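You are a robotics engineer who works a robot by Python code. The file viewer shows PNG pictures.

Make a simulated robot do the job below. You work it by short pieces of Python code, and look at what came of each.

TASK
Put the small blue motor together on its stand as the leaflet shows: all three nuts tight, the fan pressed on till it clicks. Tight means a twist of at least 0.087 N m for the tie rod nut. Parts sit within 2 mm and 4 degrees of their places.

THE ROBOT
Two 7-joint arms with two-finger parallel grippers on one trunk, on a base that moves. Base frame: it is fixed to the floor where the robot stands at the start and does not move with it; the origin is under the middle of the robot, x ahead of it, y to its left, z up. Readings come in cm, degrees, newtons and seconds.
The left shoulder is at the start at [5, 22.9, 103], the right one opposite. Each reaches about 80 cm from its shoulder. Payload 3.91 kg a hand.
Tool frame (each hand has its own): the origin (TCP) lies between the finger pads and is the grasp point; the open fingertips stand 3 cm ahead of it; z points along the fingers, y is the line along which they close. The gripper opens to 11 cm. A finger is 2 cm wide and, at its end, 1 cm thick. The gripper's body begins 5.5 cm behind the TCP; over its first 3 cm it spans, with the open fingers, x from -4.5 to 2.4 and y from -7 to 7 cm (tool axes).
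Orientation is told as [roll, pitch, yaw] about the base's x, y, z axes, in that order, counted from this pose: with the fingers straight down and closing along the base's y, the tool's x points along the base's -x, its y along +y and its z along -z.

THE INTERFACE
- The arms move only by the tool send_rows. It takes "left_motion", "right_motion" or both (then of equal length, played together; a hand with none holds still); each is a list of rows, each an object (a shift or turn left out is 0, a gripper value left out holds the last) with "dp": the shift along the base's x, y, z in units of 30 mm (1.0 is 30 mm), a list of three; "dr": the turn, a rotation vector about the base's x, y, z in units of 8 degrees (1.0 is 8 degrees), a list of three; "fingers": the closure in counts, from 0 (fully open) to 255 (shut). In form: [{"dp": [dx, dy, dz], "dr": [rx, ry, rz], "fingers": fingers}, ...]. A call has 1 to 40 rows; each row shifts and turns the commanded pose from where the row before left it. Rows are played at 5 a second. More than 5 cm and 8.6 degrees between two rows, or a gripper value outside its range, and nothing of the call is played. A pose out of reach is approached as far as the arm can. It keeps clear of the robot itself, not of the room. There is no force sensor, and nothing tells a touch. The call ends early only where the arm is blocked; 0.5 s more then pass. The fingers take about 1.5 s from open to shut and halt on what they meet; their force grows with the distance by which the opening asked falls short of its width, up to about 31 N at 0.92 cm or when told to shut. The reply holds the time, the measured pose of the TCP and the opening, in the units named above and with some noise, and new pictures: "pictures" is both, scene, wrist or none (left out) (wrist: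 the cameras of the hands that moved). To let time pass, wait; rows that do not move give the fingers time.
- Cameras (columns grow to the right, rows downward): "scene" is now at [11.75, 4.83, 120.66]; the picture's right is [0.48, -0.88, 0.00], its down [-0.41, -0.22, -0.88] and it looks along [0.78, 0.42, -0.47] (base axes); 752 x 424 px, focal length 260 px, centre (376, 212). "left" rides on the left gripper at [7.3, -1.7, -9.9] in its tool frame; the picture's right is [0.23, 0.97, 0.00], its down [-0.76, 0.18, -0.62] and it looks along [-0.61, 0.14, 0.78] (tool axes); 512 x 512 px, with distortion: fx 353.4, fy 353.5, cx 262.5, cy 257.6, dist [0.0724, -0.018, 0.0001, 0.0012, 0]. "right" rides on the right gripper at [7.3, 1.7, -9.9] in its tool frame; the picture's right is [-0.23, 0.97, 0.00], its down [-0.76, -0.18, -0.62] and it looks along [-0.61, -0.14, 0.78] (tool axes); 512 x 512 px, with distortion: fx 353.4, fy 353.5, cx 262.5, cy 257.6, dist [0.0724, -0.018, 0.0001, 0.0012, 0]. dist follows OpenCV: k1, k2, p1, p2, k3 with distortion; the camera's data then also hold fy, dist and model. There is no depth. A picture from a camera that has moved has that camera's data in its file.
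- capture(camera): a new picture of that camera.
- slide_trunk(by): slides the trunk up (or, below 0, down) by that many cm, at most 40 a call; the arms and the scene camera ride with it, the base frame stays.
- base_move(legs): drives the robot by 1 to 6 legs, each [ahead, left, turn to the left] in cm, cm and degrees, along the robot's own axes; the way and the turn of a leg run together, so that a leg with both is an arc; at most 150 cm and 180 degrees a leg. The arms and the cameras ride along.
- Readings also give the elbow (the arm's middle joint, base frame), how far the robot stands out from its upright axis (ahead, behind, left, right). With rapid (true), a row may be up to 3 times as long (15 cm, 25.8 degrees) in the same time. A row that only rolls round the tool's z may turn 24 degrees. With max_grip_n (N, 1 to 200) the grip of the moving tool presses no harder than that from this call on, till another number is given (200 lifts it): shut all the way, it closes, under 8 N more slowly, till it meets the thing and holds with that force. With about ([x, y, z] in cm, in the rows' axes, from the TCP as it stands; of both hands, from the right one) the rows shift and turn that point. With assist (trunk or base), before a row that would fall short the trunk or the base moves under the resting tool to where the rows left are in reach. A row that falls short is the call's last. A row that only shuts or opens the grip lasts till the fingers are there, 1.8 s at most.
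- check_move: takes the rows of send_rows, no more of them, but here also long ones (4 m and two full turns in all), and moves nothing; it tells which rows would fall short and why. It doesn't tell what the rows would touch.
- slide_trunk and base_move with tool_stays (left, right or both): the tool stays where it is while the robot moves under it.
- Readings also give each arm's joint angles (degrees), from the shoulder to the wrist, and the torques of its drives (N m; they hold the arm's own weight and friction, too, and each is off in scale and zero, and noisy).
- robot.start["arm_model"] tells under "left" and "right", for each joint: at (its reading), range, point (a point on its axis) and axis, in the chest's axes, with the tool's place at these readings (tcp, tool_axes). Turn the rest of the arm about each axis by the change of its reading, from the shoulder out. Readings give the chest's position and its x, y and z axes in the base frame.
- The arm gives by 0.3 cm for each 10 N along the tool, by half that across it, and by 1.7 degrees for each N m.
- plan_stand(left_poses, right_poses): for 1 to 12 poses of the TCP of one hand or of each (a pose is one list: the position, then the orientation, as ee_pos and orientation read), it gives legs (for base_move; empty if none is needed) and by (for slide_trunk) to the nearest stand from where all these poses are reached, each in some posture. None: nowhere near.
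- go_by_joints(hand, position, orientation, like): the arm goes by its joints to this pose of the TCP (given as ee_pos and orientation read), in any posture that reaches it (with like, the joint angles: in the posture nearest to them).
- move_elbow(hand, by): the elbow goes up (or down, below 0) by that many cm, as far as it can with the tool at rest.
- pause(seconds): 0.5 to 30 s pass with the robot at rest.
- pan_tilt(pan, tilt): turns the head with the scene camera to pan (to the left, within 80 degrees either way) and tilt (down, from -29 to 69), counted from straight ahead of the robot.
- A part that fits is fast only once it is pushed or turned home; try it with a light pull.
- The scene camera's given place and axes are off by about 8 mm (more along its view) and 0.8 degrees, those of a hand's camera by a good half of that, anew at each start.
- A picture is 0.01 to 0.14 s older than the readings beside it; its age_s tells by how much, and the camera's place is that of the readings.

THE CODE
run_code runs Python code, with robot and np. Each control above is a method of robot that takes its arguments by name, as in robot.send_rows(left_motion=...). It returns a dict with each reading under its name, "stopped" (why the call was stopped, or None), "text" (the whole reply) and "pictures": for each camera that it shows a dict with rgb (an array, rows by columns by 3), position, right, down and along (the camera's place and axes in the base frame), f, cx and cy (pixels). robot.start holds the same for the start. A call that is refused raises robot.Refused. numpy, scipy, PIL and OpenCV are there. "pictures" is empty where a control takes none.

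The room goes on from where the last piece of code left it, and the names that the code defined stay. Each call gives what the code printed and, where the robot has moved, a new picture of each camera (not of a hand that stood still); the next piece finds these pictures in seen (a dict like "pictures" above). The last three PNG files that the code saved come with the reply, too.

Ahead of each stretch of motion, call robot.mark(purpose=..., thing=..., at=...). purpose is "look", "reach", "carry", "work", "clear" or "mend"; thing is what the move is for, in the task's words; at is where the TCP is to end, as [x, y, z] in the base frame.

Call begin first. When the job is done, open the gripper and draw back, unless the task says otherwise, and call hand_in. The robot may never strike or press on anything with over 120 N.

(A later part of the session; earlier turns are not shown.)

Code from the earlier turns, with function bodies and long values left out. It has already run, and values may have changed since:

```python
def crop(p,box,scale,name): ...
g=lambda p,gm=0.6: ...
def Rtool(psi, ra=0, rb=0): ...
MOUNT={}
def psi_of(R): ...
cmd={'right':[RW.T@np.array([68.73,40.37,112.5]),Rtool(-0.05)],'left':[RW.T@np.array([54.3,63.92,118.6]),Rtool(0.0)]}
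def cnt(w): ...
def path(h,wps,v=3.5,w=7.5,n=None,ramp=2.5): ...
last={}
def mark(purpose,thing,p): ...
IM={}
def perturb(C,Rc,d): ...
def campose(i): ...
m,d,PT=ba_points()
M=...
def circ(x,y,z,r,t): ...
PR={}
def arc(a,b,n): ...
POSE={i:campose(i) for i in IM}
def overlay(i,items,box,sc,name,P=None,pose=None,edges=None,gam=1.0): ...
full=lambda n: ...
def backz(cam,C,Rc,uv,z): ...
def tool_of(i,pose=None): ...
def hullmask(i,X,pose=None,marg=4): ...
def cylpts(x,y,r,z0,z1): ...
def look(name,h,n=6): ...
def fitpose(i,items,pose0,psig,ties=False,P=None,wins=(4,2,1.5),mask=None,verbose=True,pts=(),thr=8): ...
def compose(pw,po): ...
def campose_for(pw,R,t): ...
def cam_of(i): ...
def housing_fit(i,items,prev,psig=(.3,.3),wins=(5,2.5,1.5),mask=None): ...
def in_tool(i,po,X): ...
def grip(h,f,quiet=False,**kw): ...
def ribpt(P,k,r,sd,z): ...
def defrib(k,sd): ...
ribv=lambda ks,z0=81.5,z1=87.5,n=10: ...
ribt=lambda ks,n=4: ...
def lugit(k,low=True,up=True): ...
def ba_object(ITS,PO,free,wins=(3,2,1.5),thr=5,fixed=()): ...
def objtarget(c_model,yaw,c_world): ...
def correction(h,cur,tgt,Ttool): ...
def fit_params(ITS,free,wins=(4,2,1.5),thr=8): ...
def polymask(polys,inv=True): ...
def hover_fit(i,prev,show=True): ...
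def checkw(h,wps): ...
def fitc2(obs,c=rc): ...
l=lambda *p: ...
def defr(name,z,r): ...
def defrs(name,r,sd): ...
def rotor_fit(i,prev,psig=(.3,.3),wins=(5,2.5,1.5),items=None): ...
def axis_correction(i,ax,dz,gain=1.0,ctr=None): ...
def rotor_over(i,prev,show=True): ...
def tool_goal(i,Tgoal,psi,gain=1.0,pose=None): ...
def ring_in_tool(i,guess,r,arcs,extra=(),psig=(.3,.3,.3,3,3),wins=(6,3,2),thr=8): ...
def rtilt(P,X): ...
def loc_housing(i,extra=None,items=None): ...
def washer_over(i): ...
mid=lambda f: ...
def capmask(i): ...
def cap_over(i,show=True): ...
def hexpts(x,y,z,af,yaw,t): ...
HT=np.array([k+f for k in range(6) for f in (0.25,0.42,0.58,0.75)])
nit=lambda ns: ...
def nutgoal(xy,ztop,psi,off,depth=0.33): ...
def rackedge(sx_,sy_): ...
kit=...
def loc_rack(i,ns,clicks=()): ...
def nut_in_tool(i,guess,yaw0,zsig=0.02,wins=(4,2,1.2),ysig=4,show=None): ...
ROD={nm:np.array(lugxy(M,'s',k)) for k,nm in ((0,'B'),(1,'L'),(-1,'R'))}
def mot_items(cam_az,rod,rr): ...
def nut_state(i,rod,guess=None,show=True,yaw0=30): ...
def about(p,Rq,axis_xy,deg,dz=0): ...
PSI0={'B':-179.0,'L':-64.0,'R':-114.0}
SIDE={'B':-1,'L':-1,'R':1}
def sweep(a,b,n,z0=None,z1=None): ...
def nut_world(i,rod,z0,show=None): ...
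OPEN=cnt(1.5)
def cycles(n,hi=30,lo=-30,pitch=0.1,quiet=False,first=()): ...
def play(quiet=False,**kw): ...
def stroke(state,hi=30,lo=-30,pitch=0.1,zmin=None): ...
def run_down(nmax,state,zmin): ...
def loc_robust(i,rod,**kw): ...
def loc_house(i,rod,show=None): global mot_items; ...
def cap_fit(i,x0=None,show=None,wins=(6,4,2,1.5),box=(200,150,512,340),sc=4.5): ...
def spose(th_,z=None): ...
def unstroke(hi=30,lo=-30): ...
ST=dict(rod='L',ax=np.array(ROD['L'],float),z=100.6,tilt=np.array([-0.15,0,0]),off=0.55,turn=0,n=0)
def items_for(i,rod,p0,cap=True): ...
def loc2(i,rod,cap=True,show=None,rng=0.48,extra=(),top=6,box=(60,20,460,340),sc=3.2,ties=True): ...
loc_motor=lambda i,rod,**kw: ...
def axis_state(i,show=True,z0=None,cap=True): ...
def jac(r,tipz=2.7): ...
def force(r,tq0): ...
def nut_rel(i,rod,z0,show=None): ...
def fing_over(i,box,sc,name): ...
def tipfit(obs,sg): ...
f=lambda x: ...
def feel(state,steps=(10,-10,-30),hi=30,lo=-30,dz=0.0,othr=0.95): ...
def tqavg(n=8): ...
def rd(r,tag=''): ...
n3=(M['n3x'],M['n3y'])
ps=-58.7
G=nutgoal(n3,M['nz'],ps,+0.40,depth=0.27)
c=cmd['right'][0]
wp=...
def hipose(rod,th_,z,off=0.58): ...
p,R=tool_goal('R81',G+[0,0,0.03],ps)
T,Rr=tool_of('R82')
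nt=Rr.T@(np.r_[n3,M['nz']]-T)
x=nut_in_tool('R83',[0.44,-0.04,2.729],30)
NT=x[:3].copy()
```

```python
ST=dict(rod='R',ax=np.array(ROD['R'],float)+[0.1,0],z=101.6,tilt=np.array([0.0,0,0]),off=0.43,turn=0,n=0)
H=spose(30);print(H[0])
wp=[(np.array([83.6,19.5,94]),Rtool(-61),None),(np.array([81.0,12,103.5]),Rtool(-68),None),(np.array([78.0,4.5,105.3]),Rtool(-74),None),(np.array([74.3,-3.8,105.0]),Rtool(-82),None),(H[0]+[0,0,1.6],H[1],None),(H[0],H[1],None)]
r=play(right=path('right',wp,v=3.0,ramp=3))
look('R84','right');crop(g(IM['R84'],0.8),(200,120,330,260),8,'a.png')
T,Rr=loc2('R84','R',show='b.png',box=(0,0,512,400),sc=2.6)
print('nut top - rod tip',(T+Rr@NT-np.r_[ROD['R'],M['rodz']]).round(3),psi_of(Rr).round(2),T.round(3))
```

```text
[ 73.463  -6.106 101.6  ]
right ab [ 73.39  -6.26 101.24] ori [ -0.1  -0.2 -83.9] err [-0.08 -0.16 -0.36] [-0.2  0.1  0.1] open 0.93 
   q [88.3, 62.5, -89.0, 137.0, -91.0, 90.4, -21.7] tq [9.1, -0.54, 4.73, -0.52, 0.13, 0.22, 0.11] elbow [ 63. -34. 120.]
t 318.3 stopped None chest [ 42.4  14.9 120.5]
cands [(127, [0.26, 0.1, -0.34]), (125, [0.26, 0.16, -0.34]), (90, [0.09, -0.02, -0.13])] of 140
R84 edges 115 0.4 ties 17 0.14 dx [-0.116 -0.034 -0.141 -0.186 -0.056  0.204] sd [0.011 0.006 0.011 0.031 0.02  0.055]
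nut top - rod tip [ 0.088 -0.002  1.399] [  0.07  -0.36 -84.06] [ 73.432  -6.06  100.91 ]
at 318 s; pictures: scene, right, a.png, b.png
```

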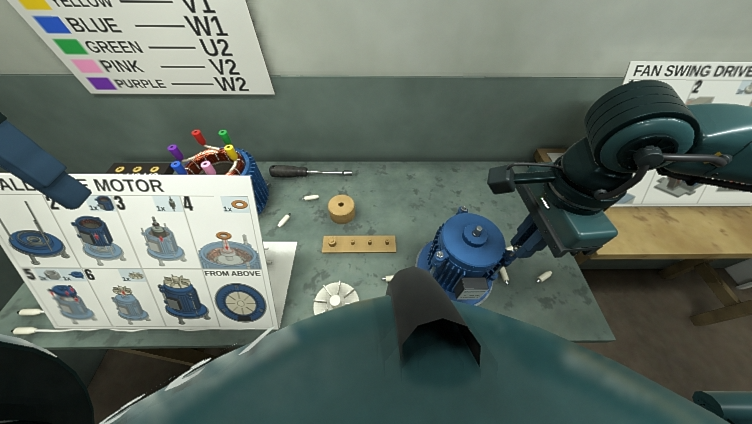

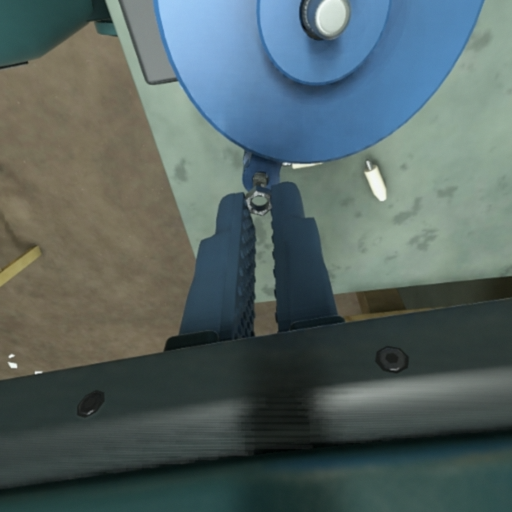

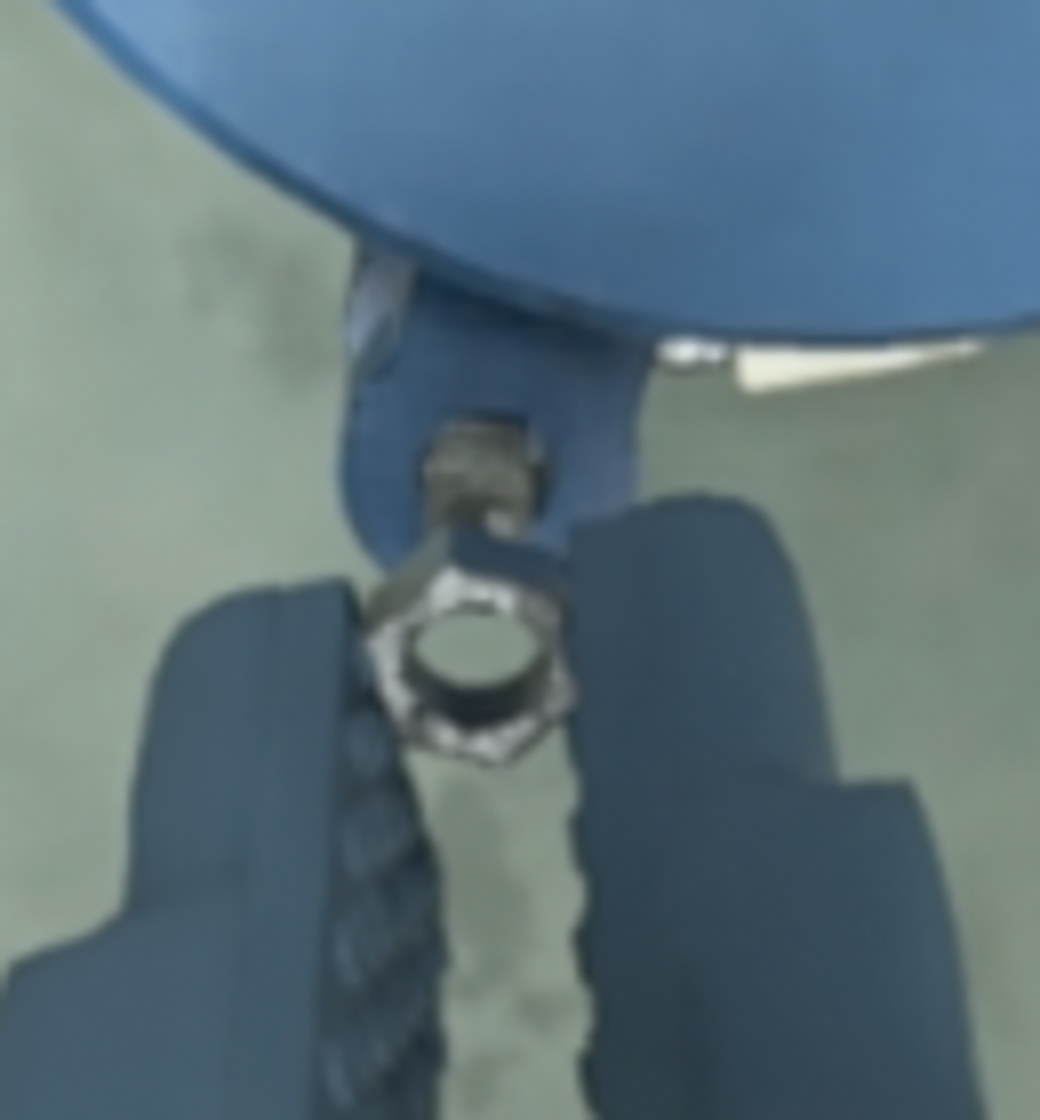

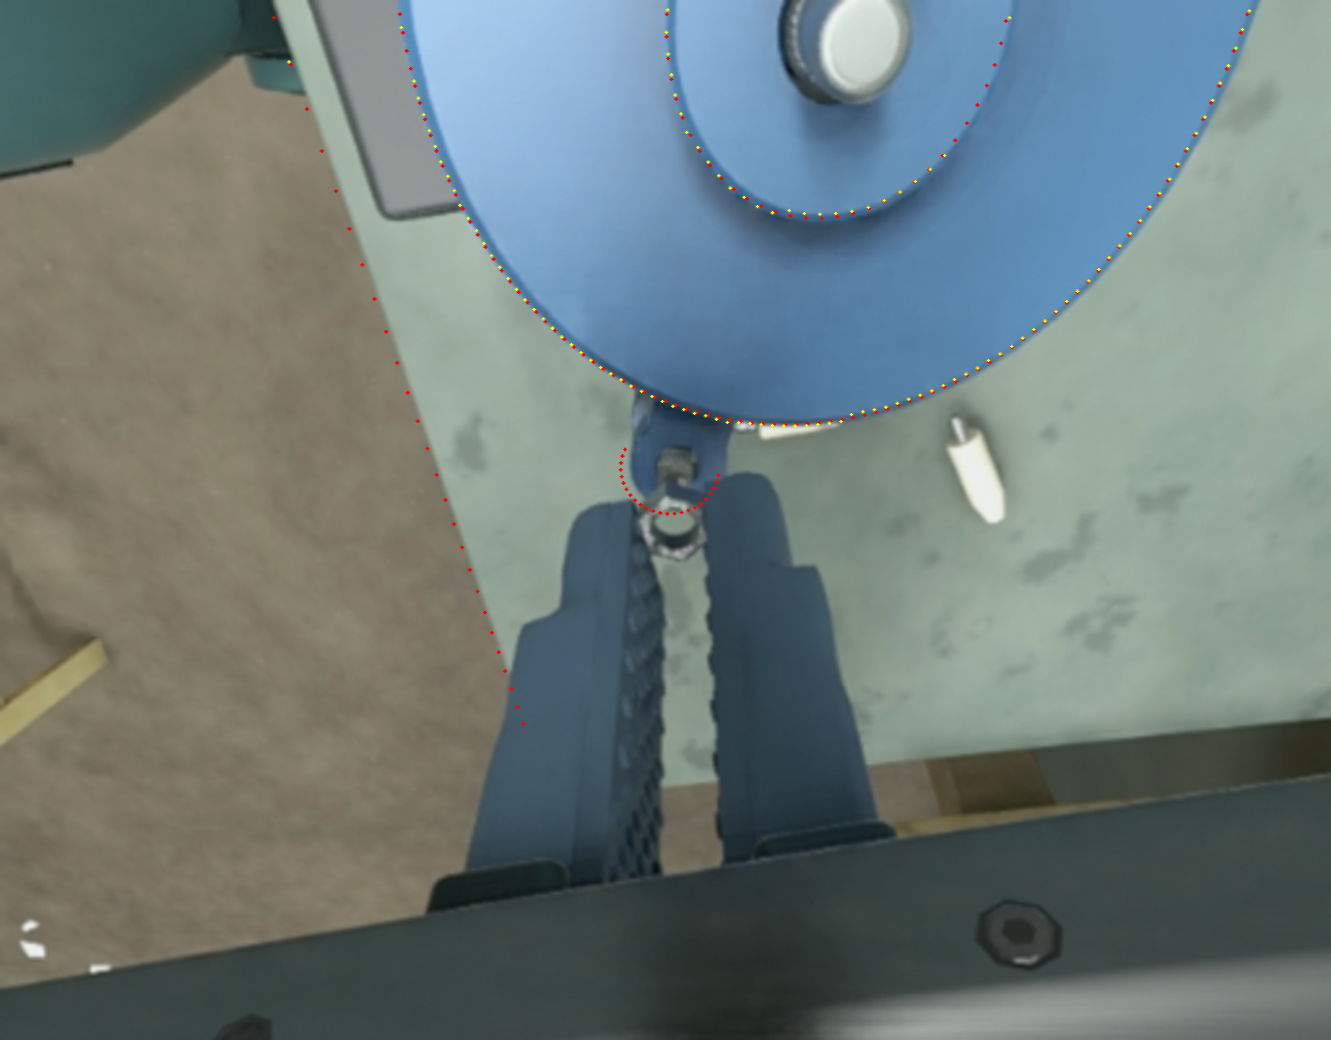

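```python
i='R84';d[i]=np.zeros(6);p0=campose(i)
its=[x for x in items_for(i,'R',p0) if x[0]=='edge']
POSE[i]=fitpose(i,its,p0,(.2,.06),wins=(6,3,1.5),ties=True,thr=6)
T,Rr=tool_of(i);print(T.round(3),psi_of(Rr).round(2))
PR['co']=lambda P,t,C:circ(P['cx'],P['cy'],P['coz'],P['cor'],np.radians(t));M['coz']=96.85;M['cor']=5.1
PR['cbo']=lambda P,t,C:circ(P['cx'],P['cy'],P['cbz']-0.1,P['cbor'],np.radians(t));M['cbor']=1.9
its2=its+[('co',full(120)),('ct',full(120)),('cb',full(40)),('cUR',arc(-110,110,24)),('cuR',full(16)),('rodR+',np.linspace(96.1,96.6,5)),('rodR-',np.linspace(96.1,96.6,5)),('tipR',full(12)),('rtip',full(24))]
overlay(i,its2,(140,0,400,230),5,'a.png',gam=0.8)
overlay(i,its2,(230,145,295,225),14,'b.png',gam=0.7)
```

```text
R84 edges 20 0.1 ties 19 0.14 dx [ 0.049 -0.181 -0.108 -0.    -0.044  0.06 ] sd [0.049 0.036 0.025 0.057 0.069 0.045]
[ 73.359  -6.055 101.114] [  0.04  -0.16 -83.94]
at 318 s; pictures: a.png, b.png
```

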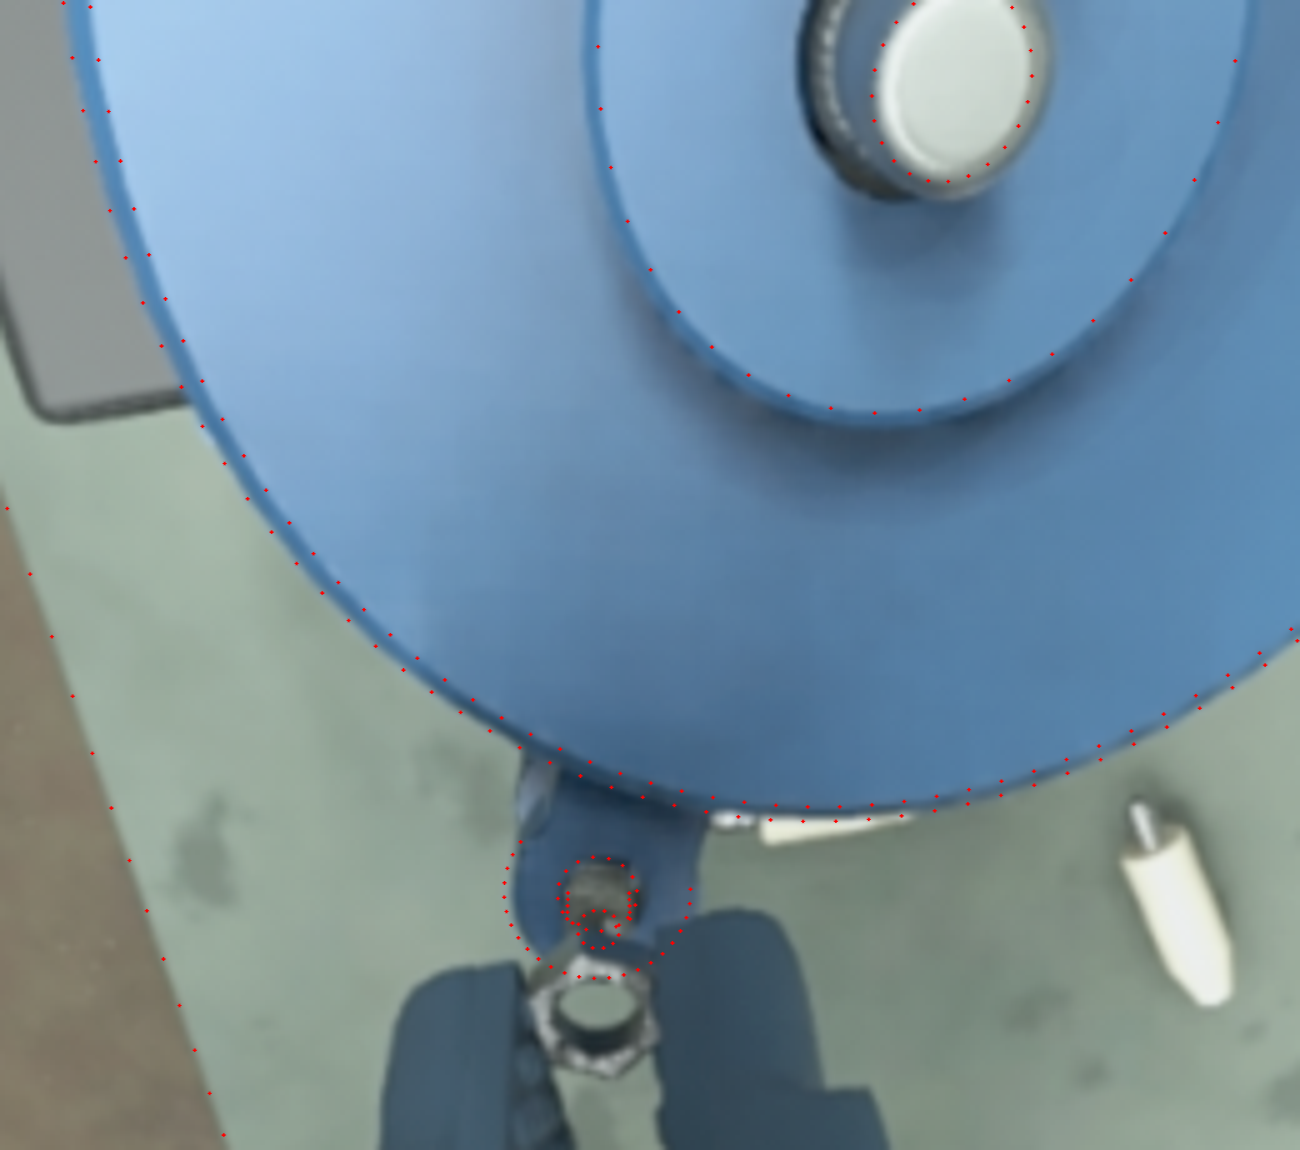

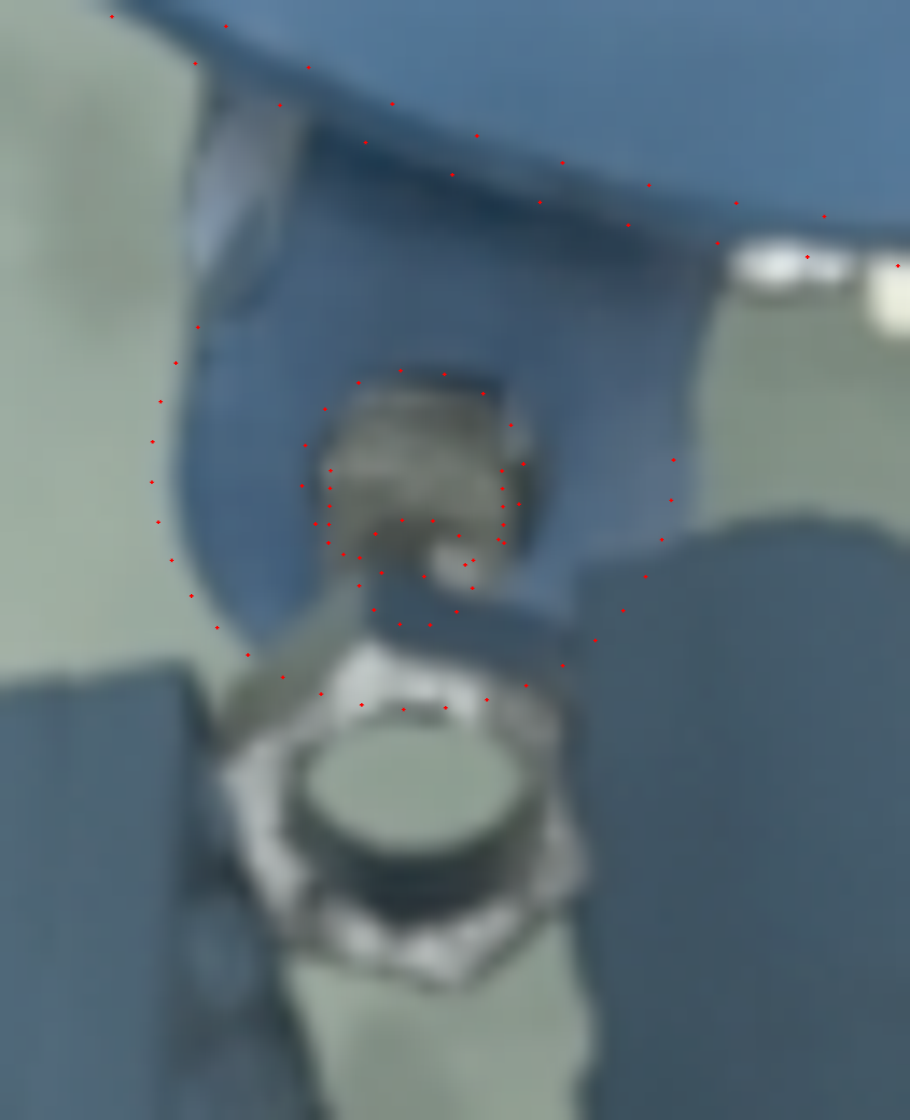

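```python
M.update(ox=M['cx'],oy=M['cy'],qx=M['cx'],qy=M['cy'],qr=1.85,lx=ROD['R'][0],ly=ROD['R'][1])
PR['co']=lambda P,t,C:circ(P['ox'],P['oy'],P['coz'],P['cor'],np.radians(t))
PR['cq']=lambda P,t,C:circ(P['qx'],P['qy'],P['cbz'],P['qr'],np.radians(t))
PR['lo']=lambda P,t,C:circ(P['lx'],P['ly'],M['clz'],0.83,np.radians(t-114))
Es=fit_params({i:[('co',full(160))]},['ox','oy','cor'],wins=(3,1.5,1.2),thr=25)
Es2=fit_params({i:[('cq',full(60))]},['qx','qy','qr'],wins=(2,1.2),thr=6)
def locR(i,show=None,nut=True):
    d[i]=np.zeros(6);p0=campose(i)
    its=[x for x in items_for(i,'R',p0) if x[0]=='edge']
    q=fitpose(i,its+[('co',full(160))],p0,(.2,.06),wins=(8,4,2),thr=25,verbose=False)
    POSE[i]=fitpose(i,its+[('co',full(160)),('cq',full(60))],(q[0],p0[1]),(.2,.06),wins=(2,1.2),ties=True,thr=10)
    if show: overlay(i,its+[('co',full(160)),('cq',full(60)),('tipR',full(12))],(0,0,512,400),2.6,show,edges=last['es'])
    return tool_of(i)
T,Rr=locR(i,'b.png');print(T.round(3))
Cc,Rcc=perturb(*MOUNT['right'],m['right']);print(backz('right',Cc,Rcc,(259.3,203.6),2.729))
x=nut_in_tool(i,[0.43,-0.04,2.729],30,wins=(1.5,1.2));overlay(i,[('_h',HT),('_o',full(16))],(230,165,295,235),14,'a.png',P=dict(zip('xyzwuv',x)),pose=(Cc,Rcc))
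print('nut top - rod tip',(T+Rr@x[:3]-np.r_[ROD['R'],M['rodz']]).round(3))
```

```text
n 71 mad 0.12976904389873878 ox=75.886±0.002, oy=0.131±0.005, cor=5.094±0.003
n 35 mad 0.07209904140082533 qx=75.888±0.002, qy=0.128±0.005, qr=1.804±0.003
R84 edges 73 0.54 ties 20 0.19 dx [ 0.115  0.059 -0.007  0.156  0.014  0.013] sd [0.01  0.008 0.02  0.026 0.023 0.039]
[ 73.252  -5.998 101.33 ]
[[ 0.44  -0.037  2.729]]
R84 nut [ 0.406 -0.019  2.726 31.813 -0.128  0.017] n 28 mad 0.23
nut top - rod tip [-0.094  0.085  1.823]
at 318 s; pictures: b.png, a.png
```

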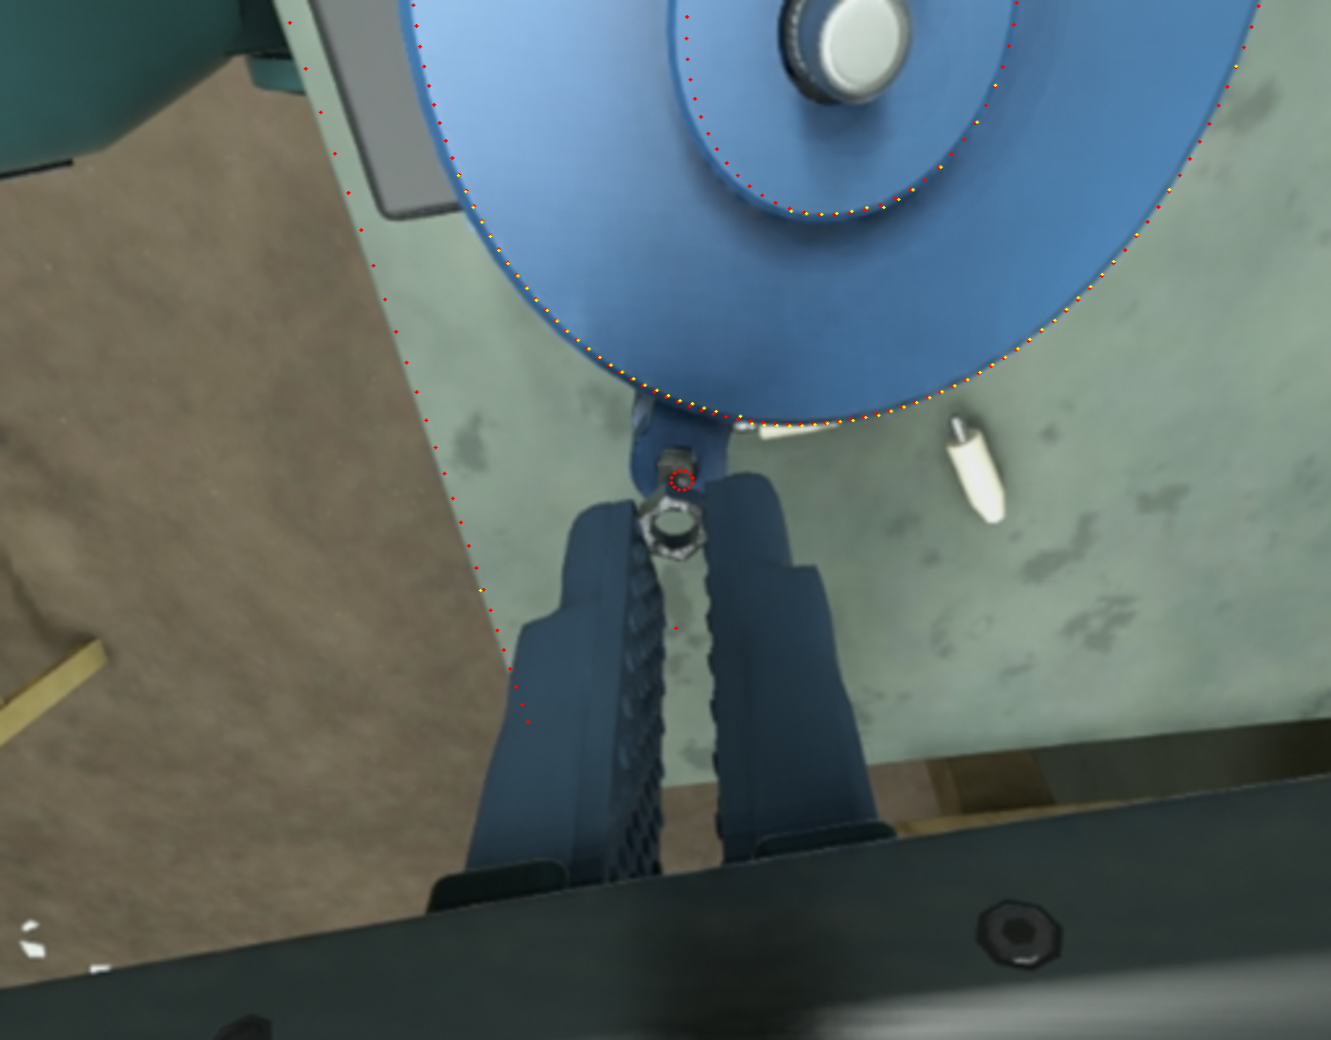

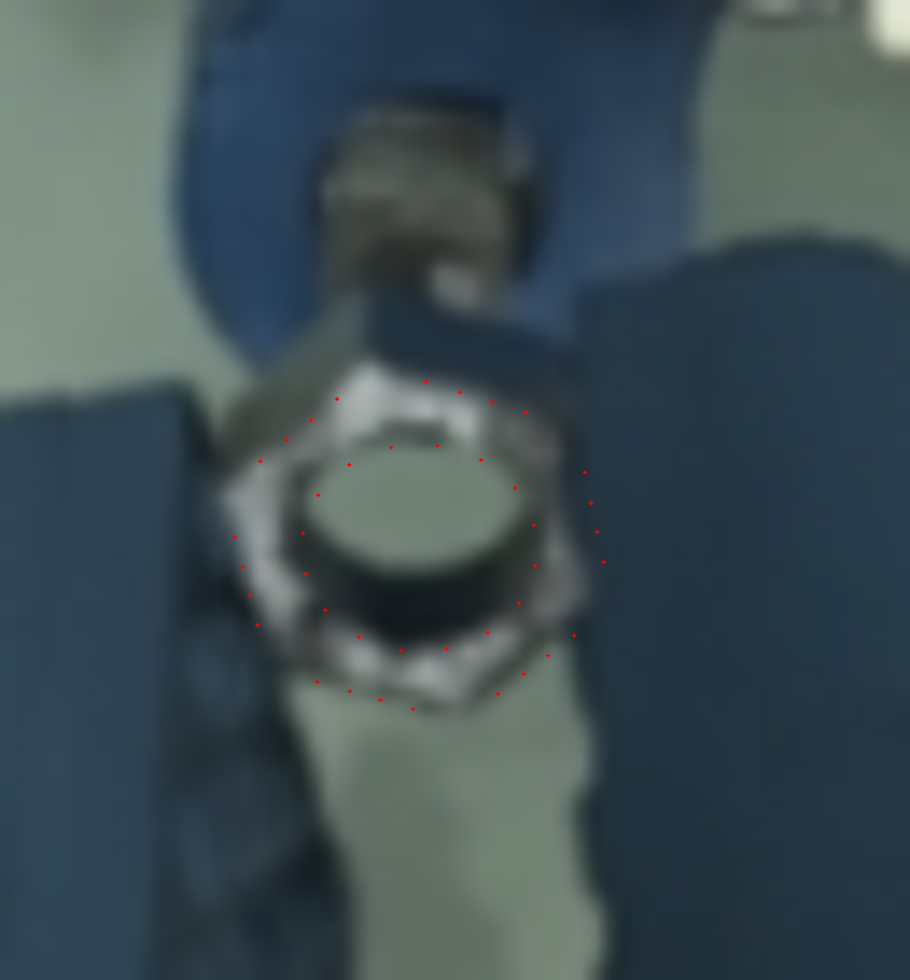

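```python
def locR(i,show=None):
    d[i]=np.zeros(6);p0=campose(i)
    its=[x for x in items_for(i,'R',p0) if x[0]=='edge']
    q=fitpose(i,its,p0,(.2,.06),wins=(6,3,1.5),ties=True,thr=6)
    its=its+[('co',full(160)),('cq',full(60))]
    POSE[i]=fitpose(i,its,q,(.1,.06),wins=(2,1.5,1.2),ties=True,thr=10)
    if show: overlay(i,its+[('tipR',full(12))],(0,0,512,400),2.6,show,edges=last['es'])
    return tool_of(i)
T,Rr=locR(i);NT=np.array([0.42,-0.03,2.728]);print(T.round(3))
print('nut top - rod tip',(T+Rr@NT-np.r_[ROD['R'],M['rodz']]).round(3))
```

```text
R84 edges 20 0.1 ties 19 0.14 dx [ 0.049 -0.181 -0.108 -0.    -0.044  0.06 ] sd [0.049 0.036 0.025 0.057 0.069 0.045]
R84 edges 131 0.13 ties 19 0.14 dx [-0.001 -0.     0.     0.004 -0.002  0.011] sd [0.005 0.005 0.006 0.02  0.012 0.028]
[ 73.358  -6.054 101.113]
nut top - rod tip [-0.002  0.034  1.603]
at 318 s; pictures: none, as the robot has not moved
```

```python
ST['ax']=ST['ax']+[0.0,-0.03];ST['z']-=0.93
r=play(right=path('right',[(*spose(30),None)],v=0.5))
look('R85','right');T,Rr=locR('R85');print('nut top - rod tip',(T+Rr@NT-np.r_[ROD['R'],M['rodz']]).round(3),psi_of(Rr).round(2),T.round(3))
overlay('R85',[('rodR+',np.linspace(96.1,96.6,5)),('rodR-',np.linspace(96.1,96.6,5)),('tipR',full(12))],(230,155,295,235),14,'a.png',gam=0.7)
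```

```text
right ab [ 73.32  -6.1  100.21] ori [ -0.   -0.2 -83.8] err [-0.14  0.04 -0.46] [-0.2 -0.   0.2] open 0.93 
   q [87.1, 62.5, -89.8, 136.9, -92.8, 89.5, -21.7] tq [8.83, -0.5, 4.38, -0.34, 0.05, 0.16, 0.03] elbow [ 63. -34. 120.]
t 319.4 stopped None chest [ 42.4  14.9 120.5]
R85 edges 20 0.1 ties 18 0.11 dx [-0.009 -0.021 -0.088  0.002 -0.003 -0.031] sd [0.037 0.035 0.024 0.056 0.053 0.041]
R85 edges 133 0.12 ties 18 0.15 dx [-0.051 -0.032  0.02  -0.039  0.074  0.01 ] sd [0.005 0.005 0.005 0.021 0.012 0.028]
nut top - rod tip [0.028 0.058 0.68 ] [  0.08  -0.17 -83.95] [ 73.386  -6.031 100.19 ]
at 319 s; pictures: scene, right, a.png
```

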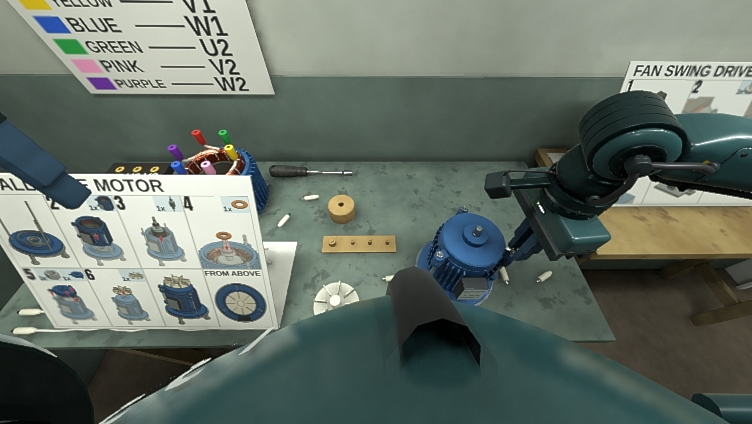

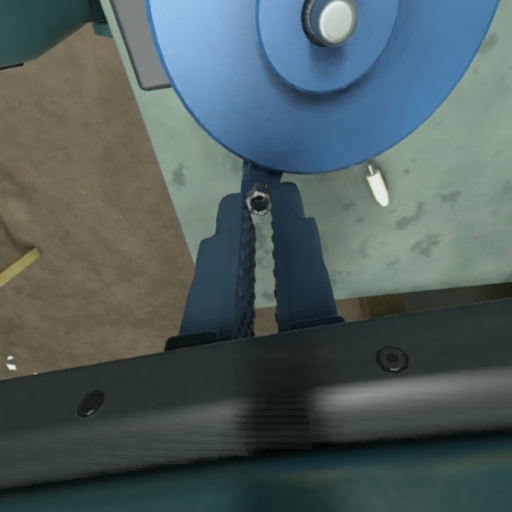

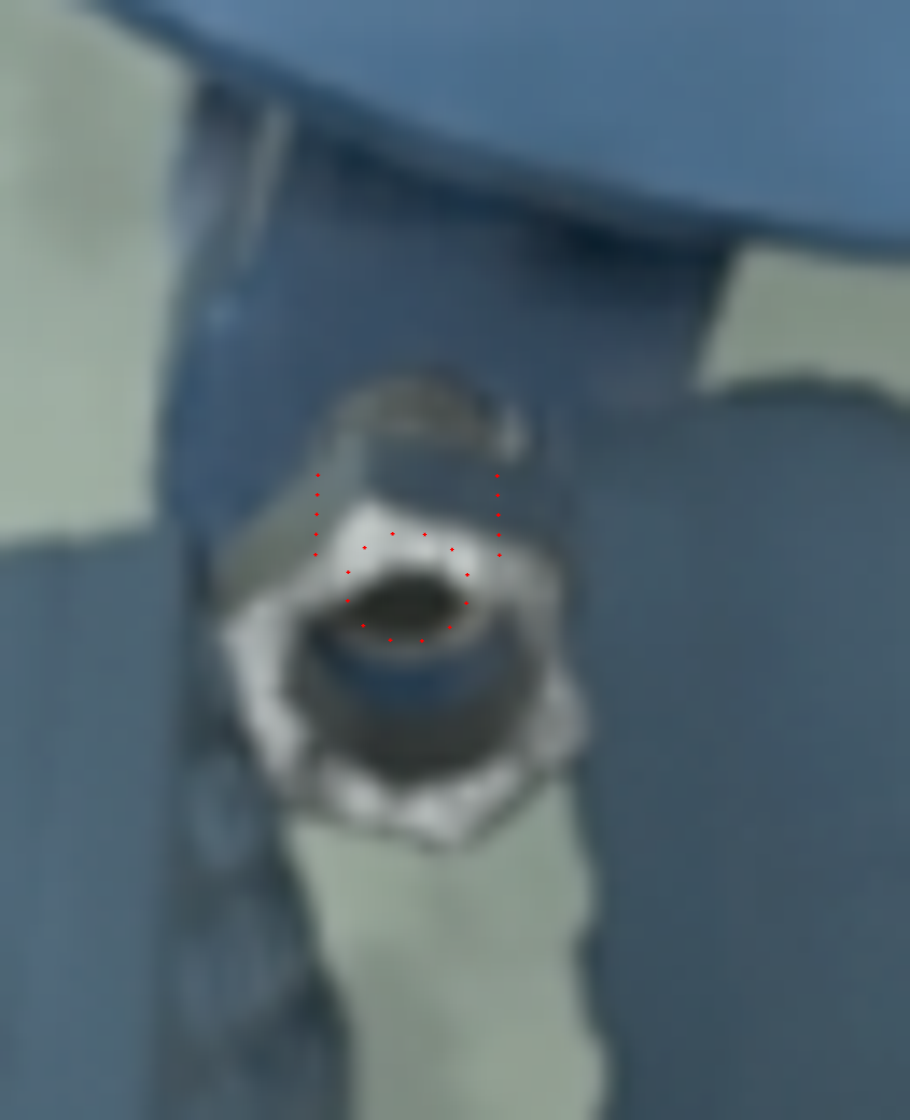

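```python
ST['ax']=ST['ax']+[-0.03,-0.07];ST['z']-=0.56
r=play(right=path('right',[(*spose(30),None)],v=0.2))
look('R86','right');T,Rr=locR('R86');print('nut top - rod tip',(T+Rr@NT-np.r_[ROD['R'],M['rodz']]).round(3),psi_of(Rr).round(2),T.round(3))
overlay('R86',[('tipR',full(12))],(230,155,295,235),14,'a.png',gam=0.7)
```

```text
right ab [73.23 -6.18 99.69] ori [ -0.   -0.2 -83.8] err [-0.2   0.03 -0.42] [-0.2 -0.   0.2] open 0.93 
   q [86.3, 62.7, -90.3, 137.0, -93.9, 89.0, -21.8] tq [7.75, 0.05, 4.3, -0.16, 0.13, 0.06, -0.06] elbow [ 63. -35. 119.]
t 320.8 stopped None chest [ 42.4  14.9 120.5]
R86 edges 20 0.16 ties 17 0.16 dx [-0.054 -0.191 -0.079  0.008 -0.015  0.004] sd [0.037 0.035 0.023 0.057 0.055 0.039]
R86 edges 128 0.13 ties 17 0.14 dx [-0.044  0.02   0.018  0.044  0.063  0.027] sd [0.005 0.005 0.005 0.021 0.012 0.029]
nut top - rod tip [-0.01  -0.023  0.182] [  0.11  -0.18 -83.95] [73.346 -6.111 99.692]
at 321 s; pictures: scene, right, a.png
```

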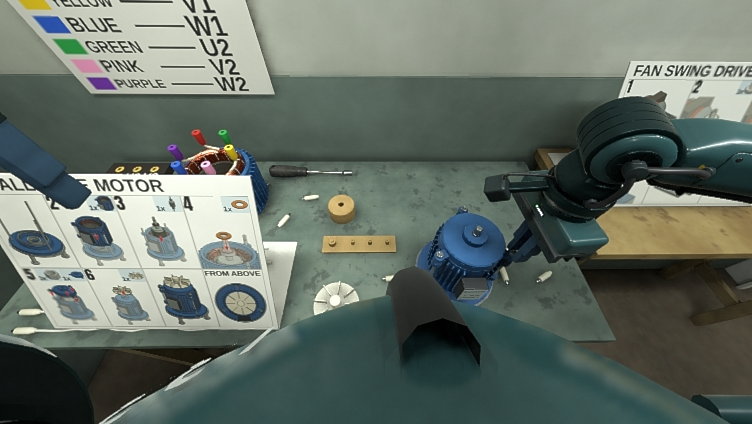

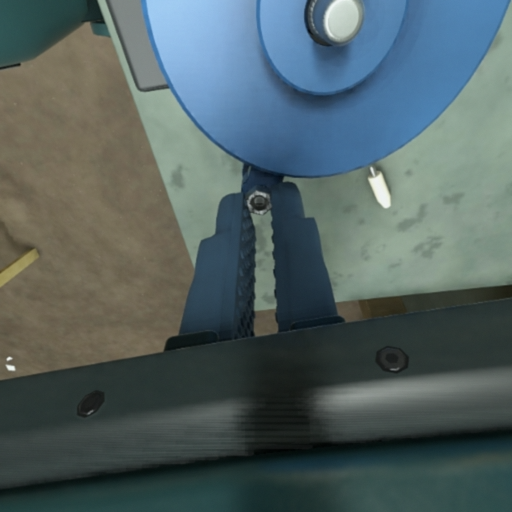

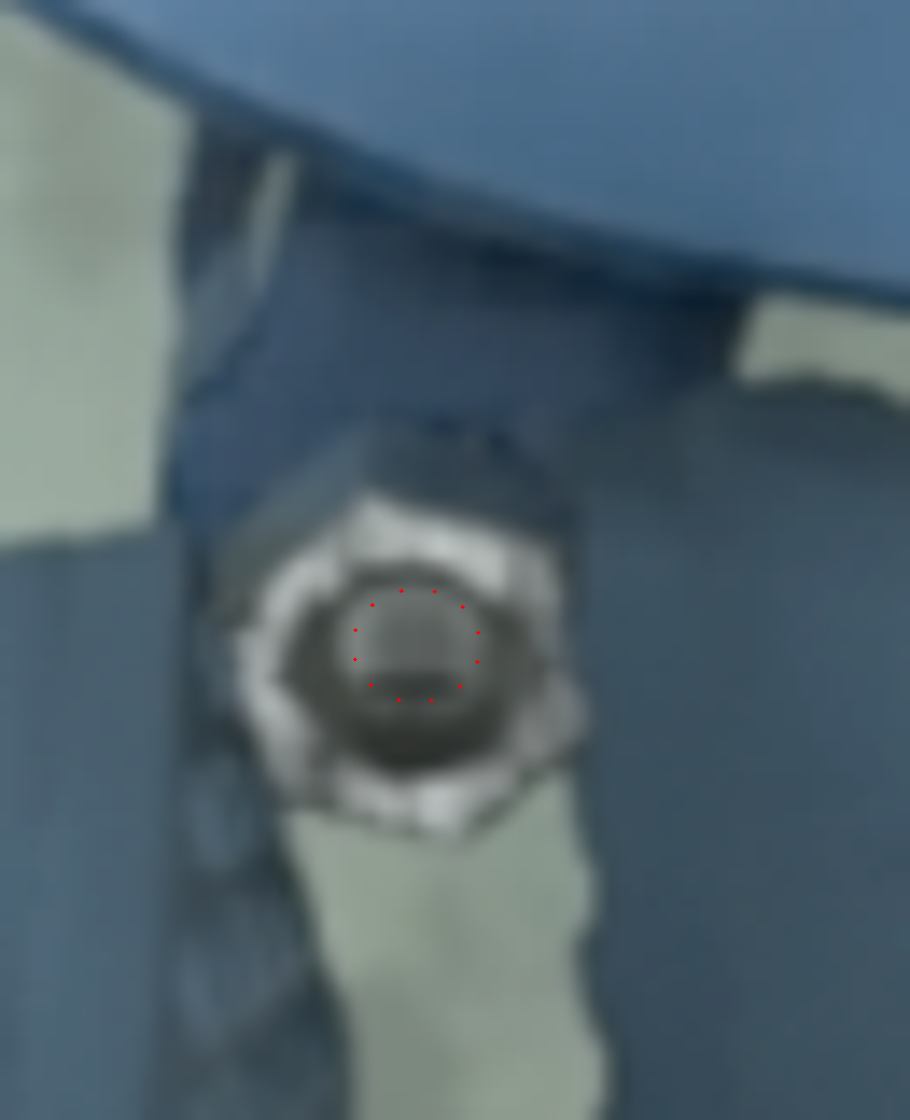

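```python
mark('work','third tie rod nut',spose(30,99.6)[0])
rows=sweep(30,-30,5,ST['z'],ST['z']-0.04)+[(*spose(-30,ST['z']-0.04),None)];ST['z']-=0.04
r=play(right=rows,rapid=True,max_grip_n=200)
def axis_R(i,z0=None,show='a.png'):
    T,Rr=locR(i);a=Rr.T@(np.r_[ROD['R'],T[2]-2.7]-T);dv=Rr@(a-np.array([ST['off'],-0.04,a[2]]))
    print('fingertip z',round(float((T+Rr@[0,0,3])[2]),3),'axis in tool',a.round(3),'shift wanted',dv[:2].round(3),psi_of(Rr).round(2),'open',IM[i]['open'])
    if z0:
        x=nut_world(i,'R',z0);nut_rel(i,'R',z0);overlay(i,[('_w',HT),('tipR',full(12))],(225,160,300,235),13,show,P=dict(M,**dict(zip('xyzw',x))),gam=0.7)
    else: overlay(i,[('tipR',full(12))],(225,160,300,235),13,show,gam=0.7)
    return T,Rr,dv
look('R87','right');axis_R('R87')
```

```text
right ab [72.84 -6.05 99.66] ori [  -0.1    0.  -144.1] err [-0.18  0.01 -0.41] [ 0.1  0.1 -0.1] open 0.91 
   q [85.3, 62.8, -89.1, 137.9, -93.9, 89.3, 39.0] tq [7.8, -0.08, 4.05, -0.63, -0.14, 0.45, 0.13] elbow [ 63. -34. 119.]
t 322.2 stopped None chest [ 42.3  15.  120.5]
R87 edges 9 0.15 ties 8 0.3 dx [-0.019 -0.079 -0.123 -0.007 -0.012 -0.034] sd [0.038 0.039 0.034 0.058 0.058 0.06 ]
R87 edges 133 0.24 ties 8 0.36 dx [-0.023 -0.023  0.082 -0.07   0.104 -0.15 ] sd [0.007 0.012 0.005 0.042 0.029 0.049]
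fingertip z 96.659 axis in tool [ 0.45  -0.035  2.7  ] shift wanted [0.019 0.008] [  -0.09    0.02 -143.78] open 0.91
at 322 s; pictures: scene, right, a.png
```

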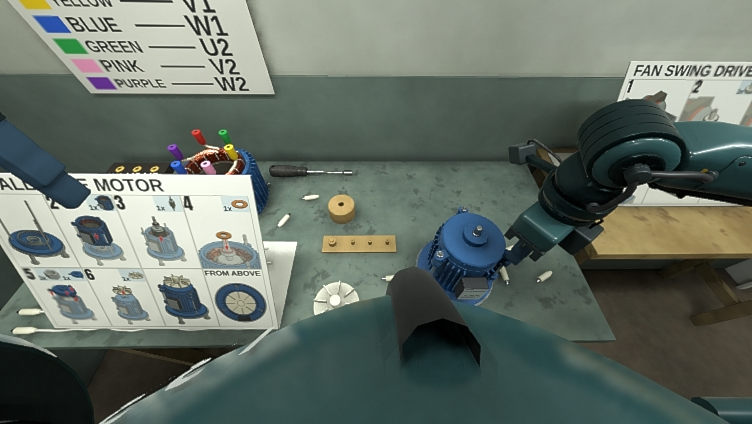

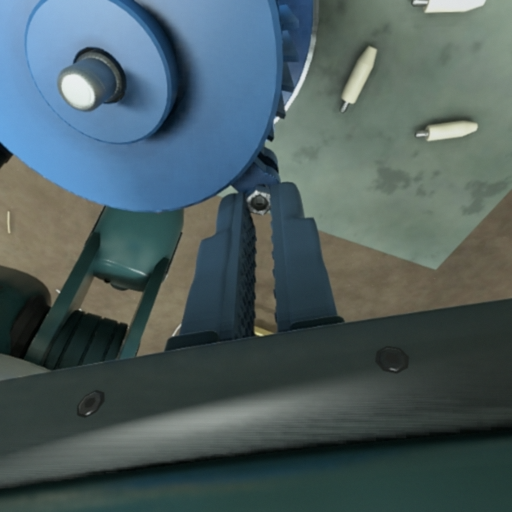

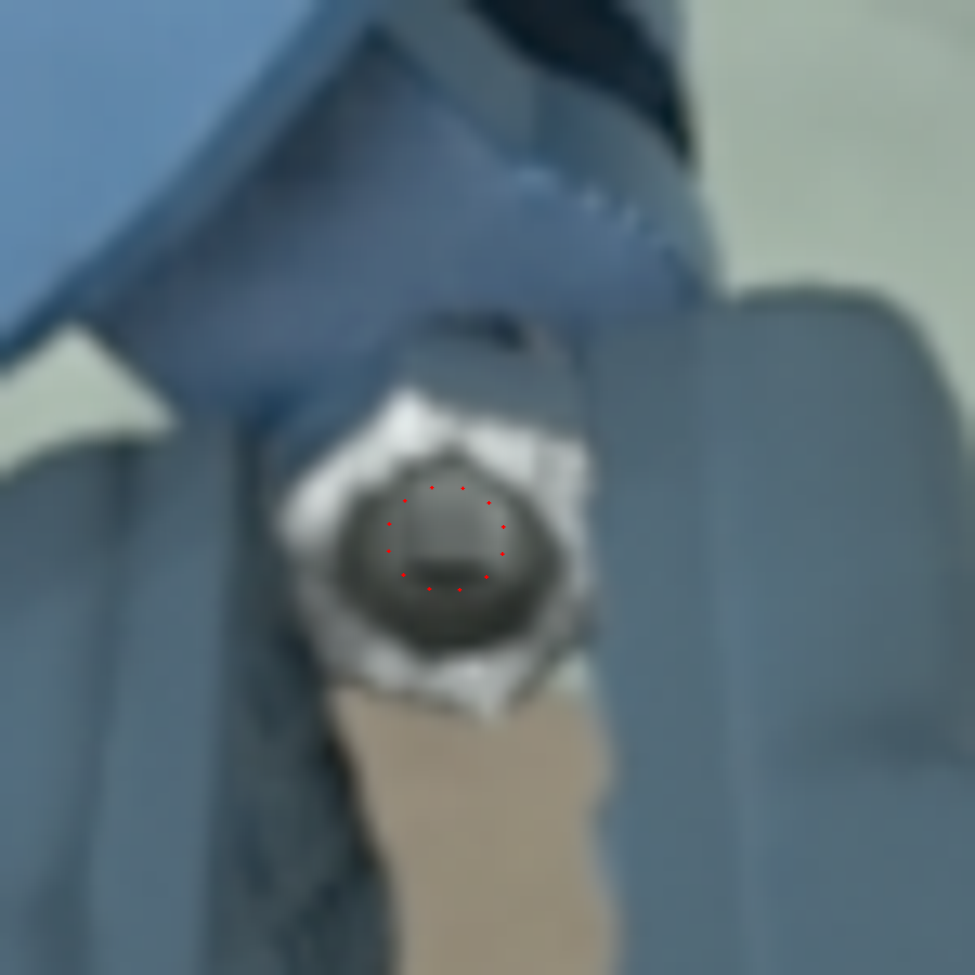

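```python
r=play(right=[(*spose(-30),OPEN)]+sweep(-30,30,3)+[(*spose(30),None)],rapid=True);ST['n']=1
look('R88','right');T,Rr,dv=axis_R('R88',96.96)
```

```text
right ab [73.37 -6.24 99.62] ori [ -0.1   0.  -83.9] err [-0.06 -0.03 -0.45] [-0.   0.1  0.1] open 1.54 
   q [85.7, 62.9, -89.8, 136.9, -93.9, 89.0, -22.2] tq [8.0, -0.14, 4.54, -0.63, 0.07, 0.06, 0.09] elbow [ 63. -35. 120.]
t 323.6 stopped None chest [ 42.3  15.  120.5]
R88 edges 18 0.16 ties 16 0.15 dx [-0.1   -0.114 -0.081  0.004 -0.027 -0.008] sd [0.04  0.035 0.024 0.056 0.059 0.038]
R88 edges 122 0.13 ties 16 0.15 dx [-0.001 -0.015  0.01  -0.021  0.002 -0.005] sd [0.004 0.005 0.005 0.022 0.012 0.027]
fingertip z 96.568 axis in tool [ 0.493 -0.002  2.7  ] shift wanted [0.032 0.066] [ -0.08  -0.   -83.9 ] open 1.54
nut top 96.9 gap over lug 0.37 flats 19.4 n 23 mad 0.5
R88 world z 96.9 rel [73.276 -5.703 96.859  9.494  0.217  0.941] dxy [-0.012 -0.021] [24, 19]
at 324 s; pictures: scene, right, a.png
```

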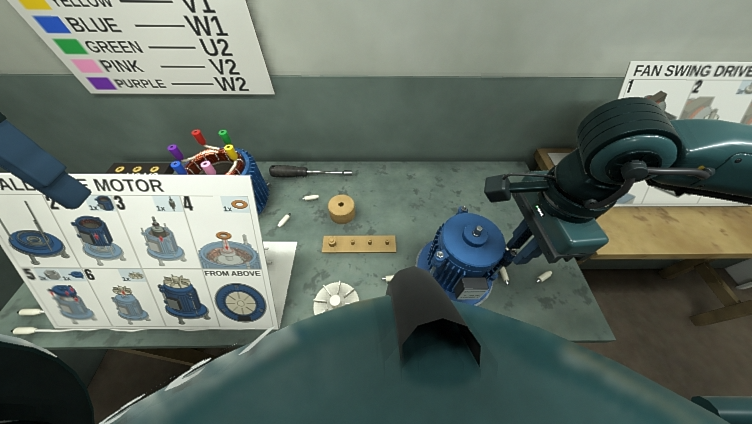

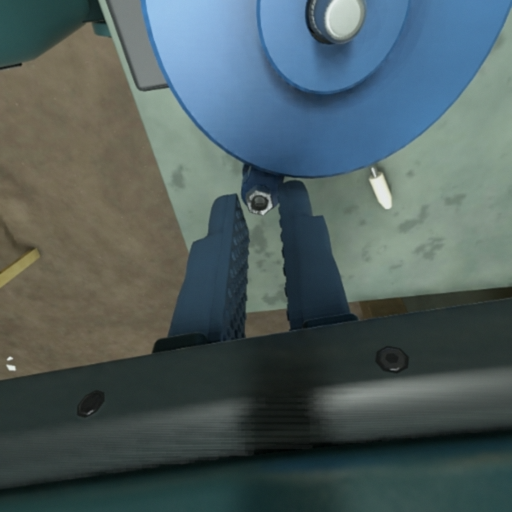

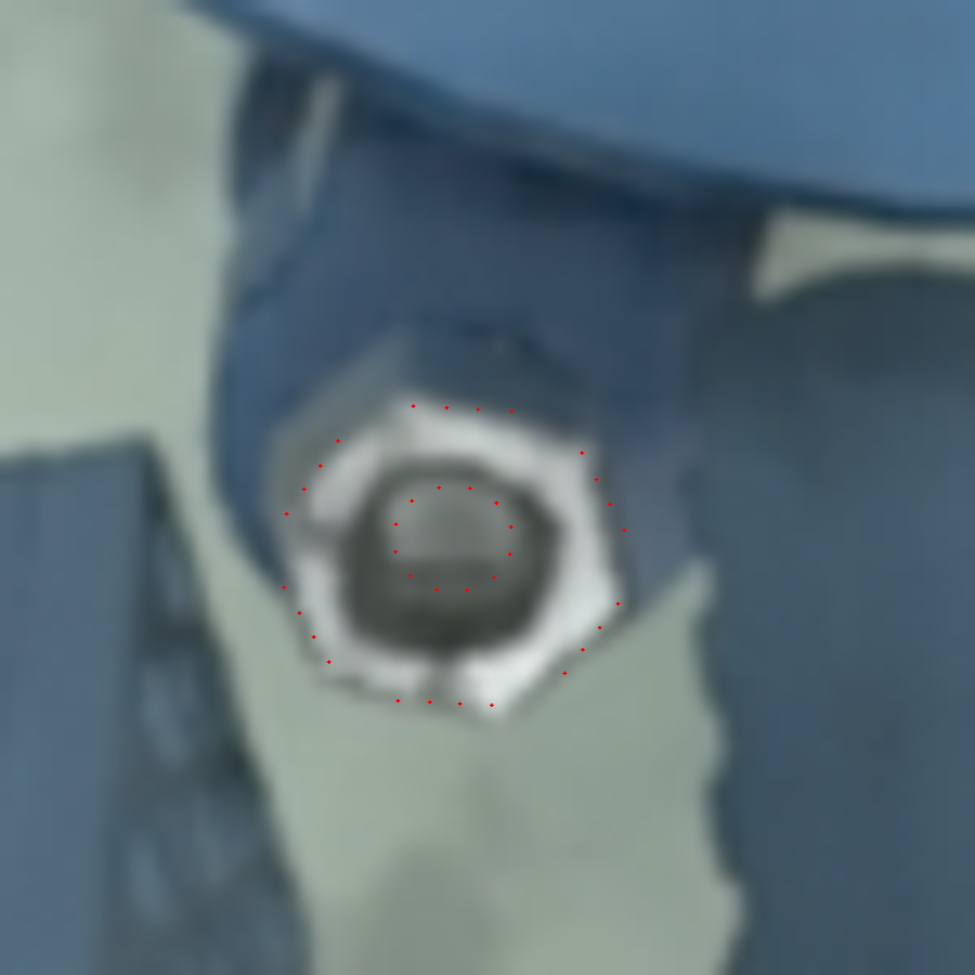

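```python
ST['ax']=ST['ax']+[0.0,0.04];ST['z']+=0.04;ST['clo']=np.array([0.03,-0.04])
r=cycles(7,pitch=0.05,first=[(*spose(30),None)]);ST['n']+=7
look('R89','right');T,Rr,dv=axis_R('R89',96.82)
```

```text
right ab [73.41 -6.14 99.8 ] ori [ -0.2   0.2 -84. ] err [-0.02  0.02 -0.25] [0.2 0.2 0. ] open 1.54 
   q [87.7, 62.8, -91.0, 136.8, -92.7, 88.6, -22.1] tq [8.82, 0.35, 4.87, -0.04, 0.15, 0.18, 0.14] elbow [ 63. -34. 120.]
t 341.4 stopped None chest [ 42.5  15.1 120.1]
R89 edges 18 0.09 ties 14 0.11 dx [-0.036 -0.048 -0.179 -0.007 -0.012  0.   ] sd [0.038 0.035 0.024 0.057 0.055 0.038]
R89 edges 125 0.12 ties 13 0.13 dx [-0.036 -0.045  0.025 -0.068  0.053 -0.003] sd [0.004 0.005 0.005 0.023 0.013 0.028]
fingertip z 96.64 axis in tool [ 0.394 -0.019  2.702] shift wanted [ 0.024 -0.034] [ -0.12   0.22 -83.96] open 1.54
nut top 96.783 gap over lug 0.253 flats 20.6 n 21 mad 0.42
R89 world z 96.783 rel [73.298 -5.686 96.785 15.305  0.21   0.974] dxy [ 0.01  -0.004] [23, 19]
at 341 s; pictures: scene, a.png
```

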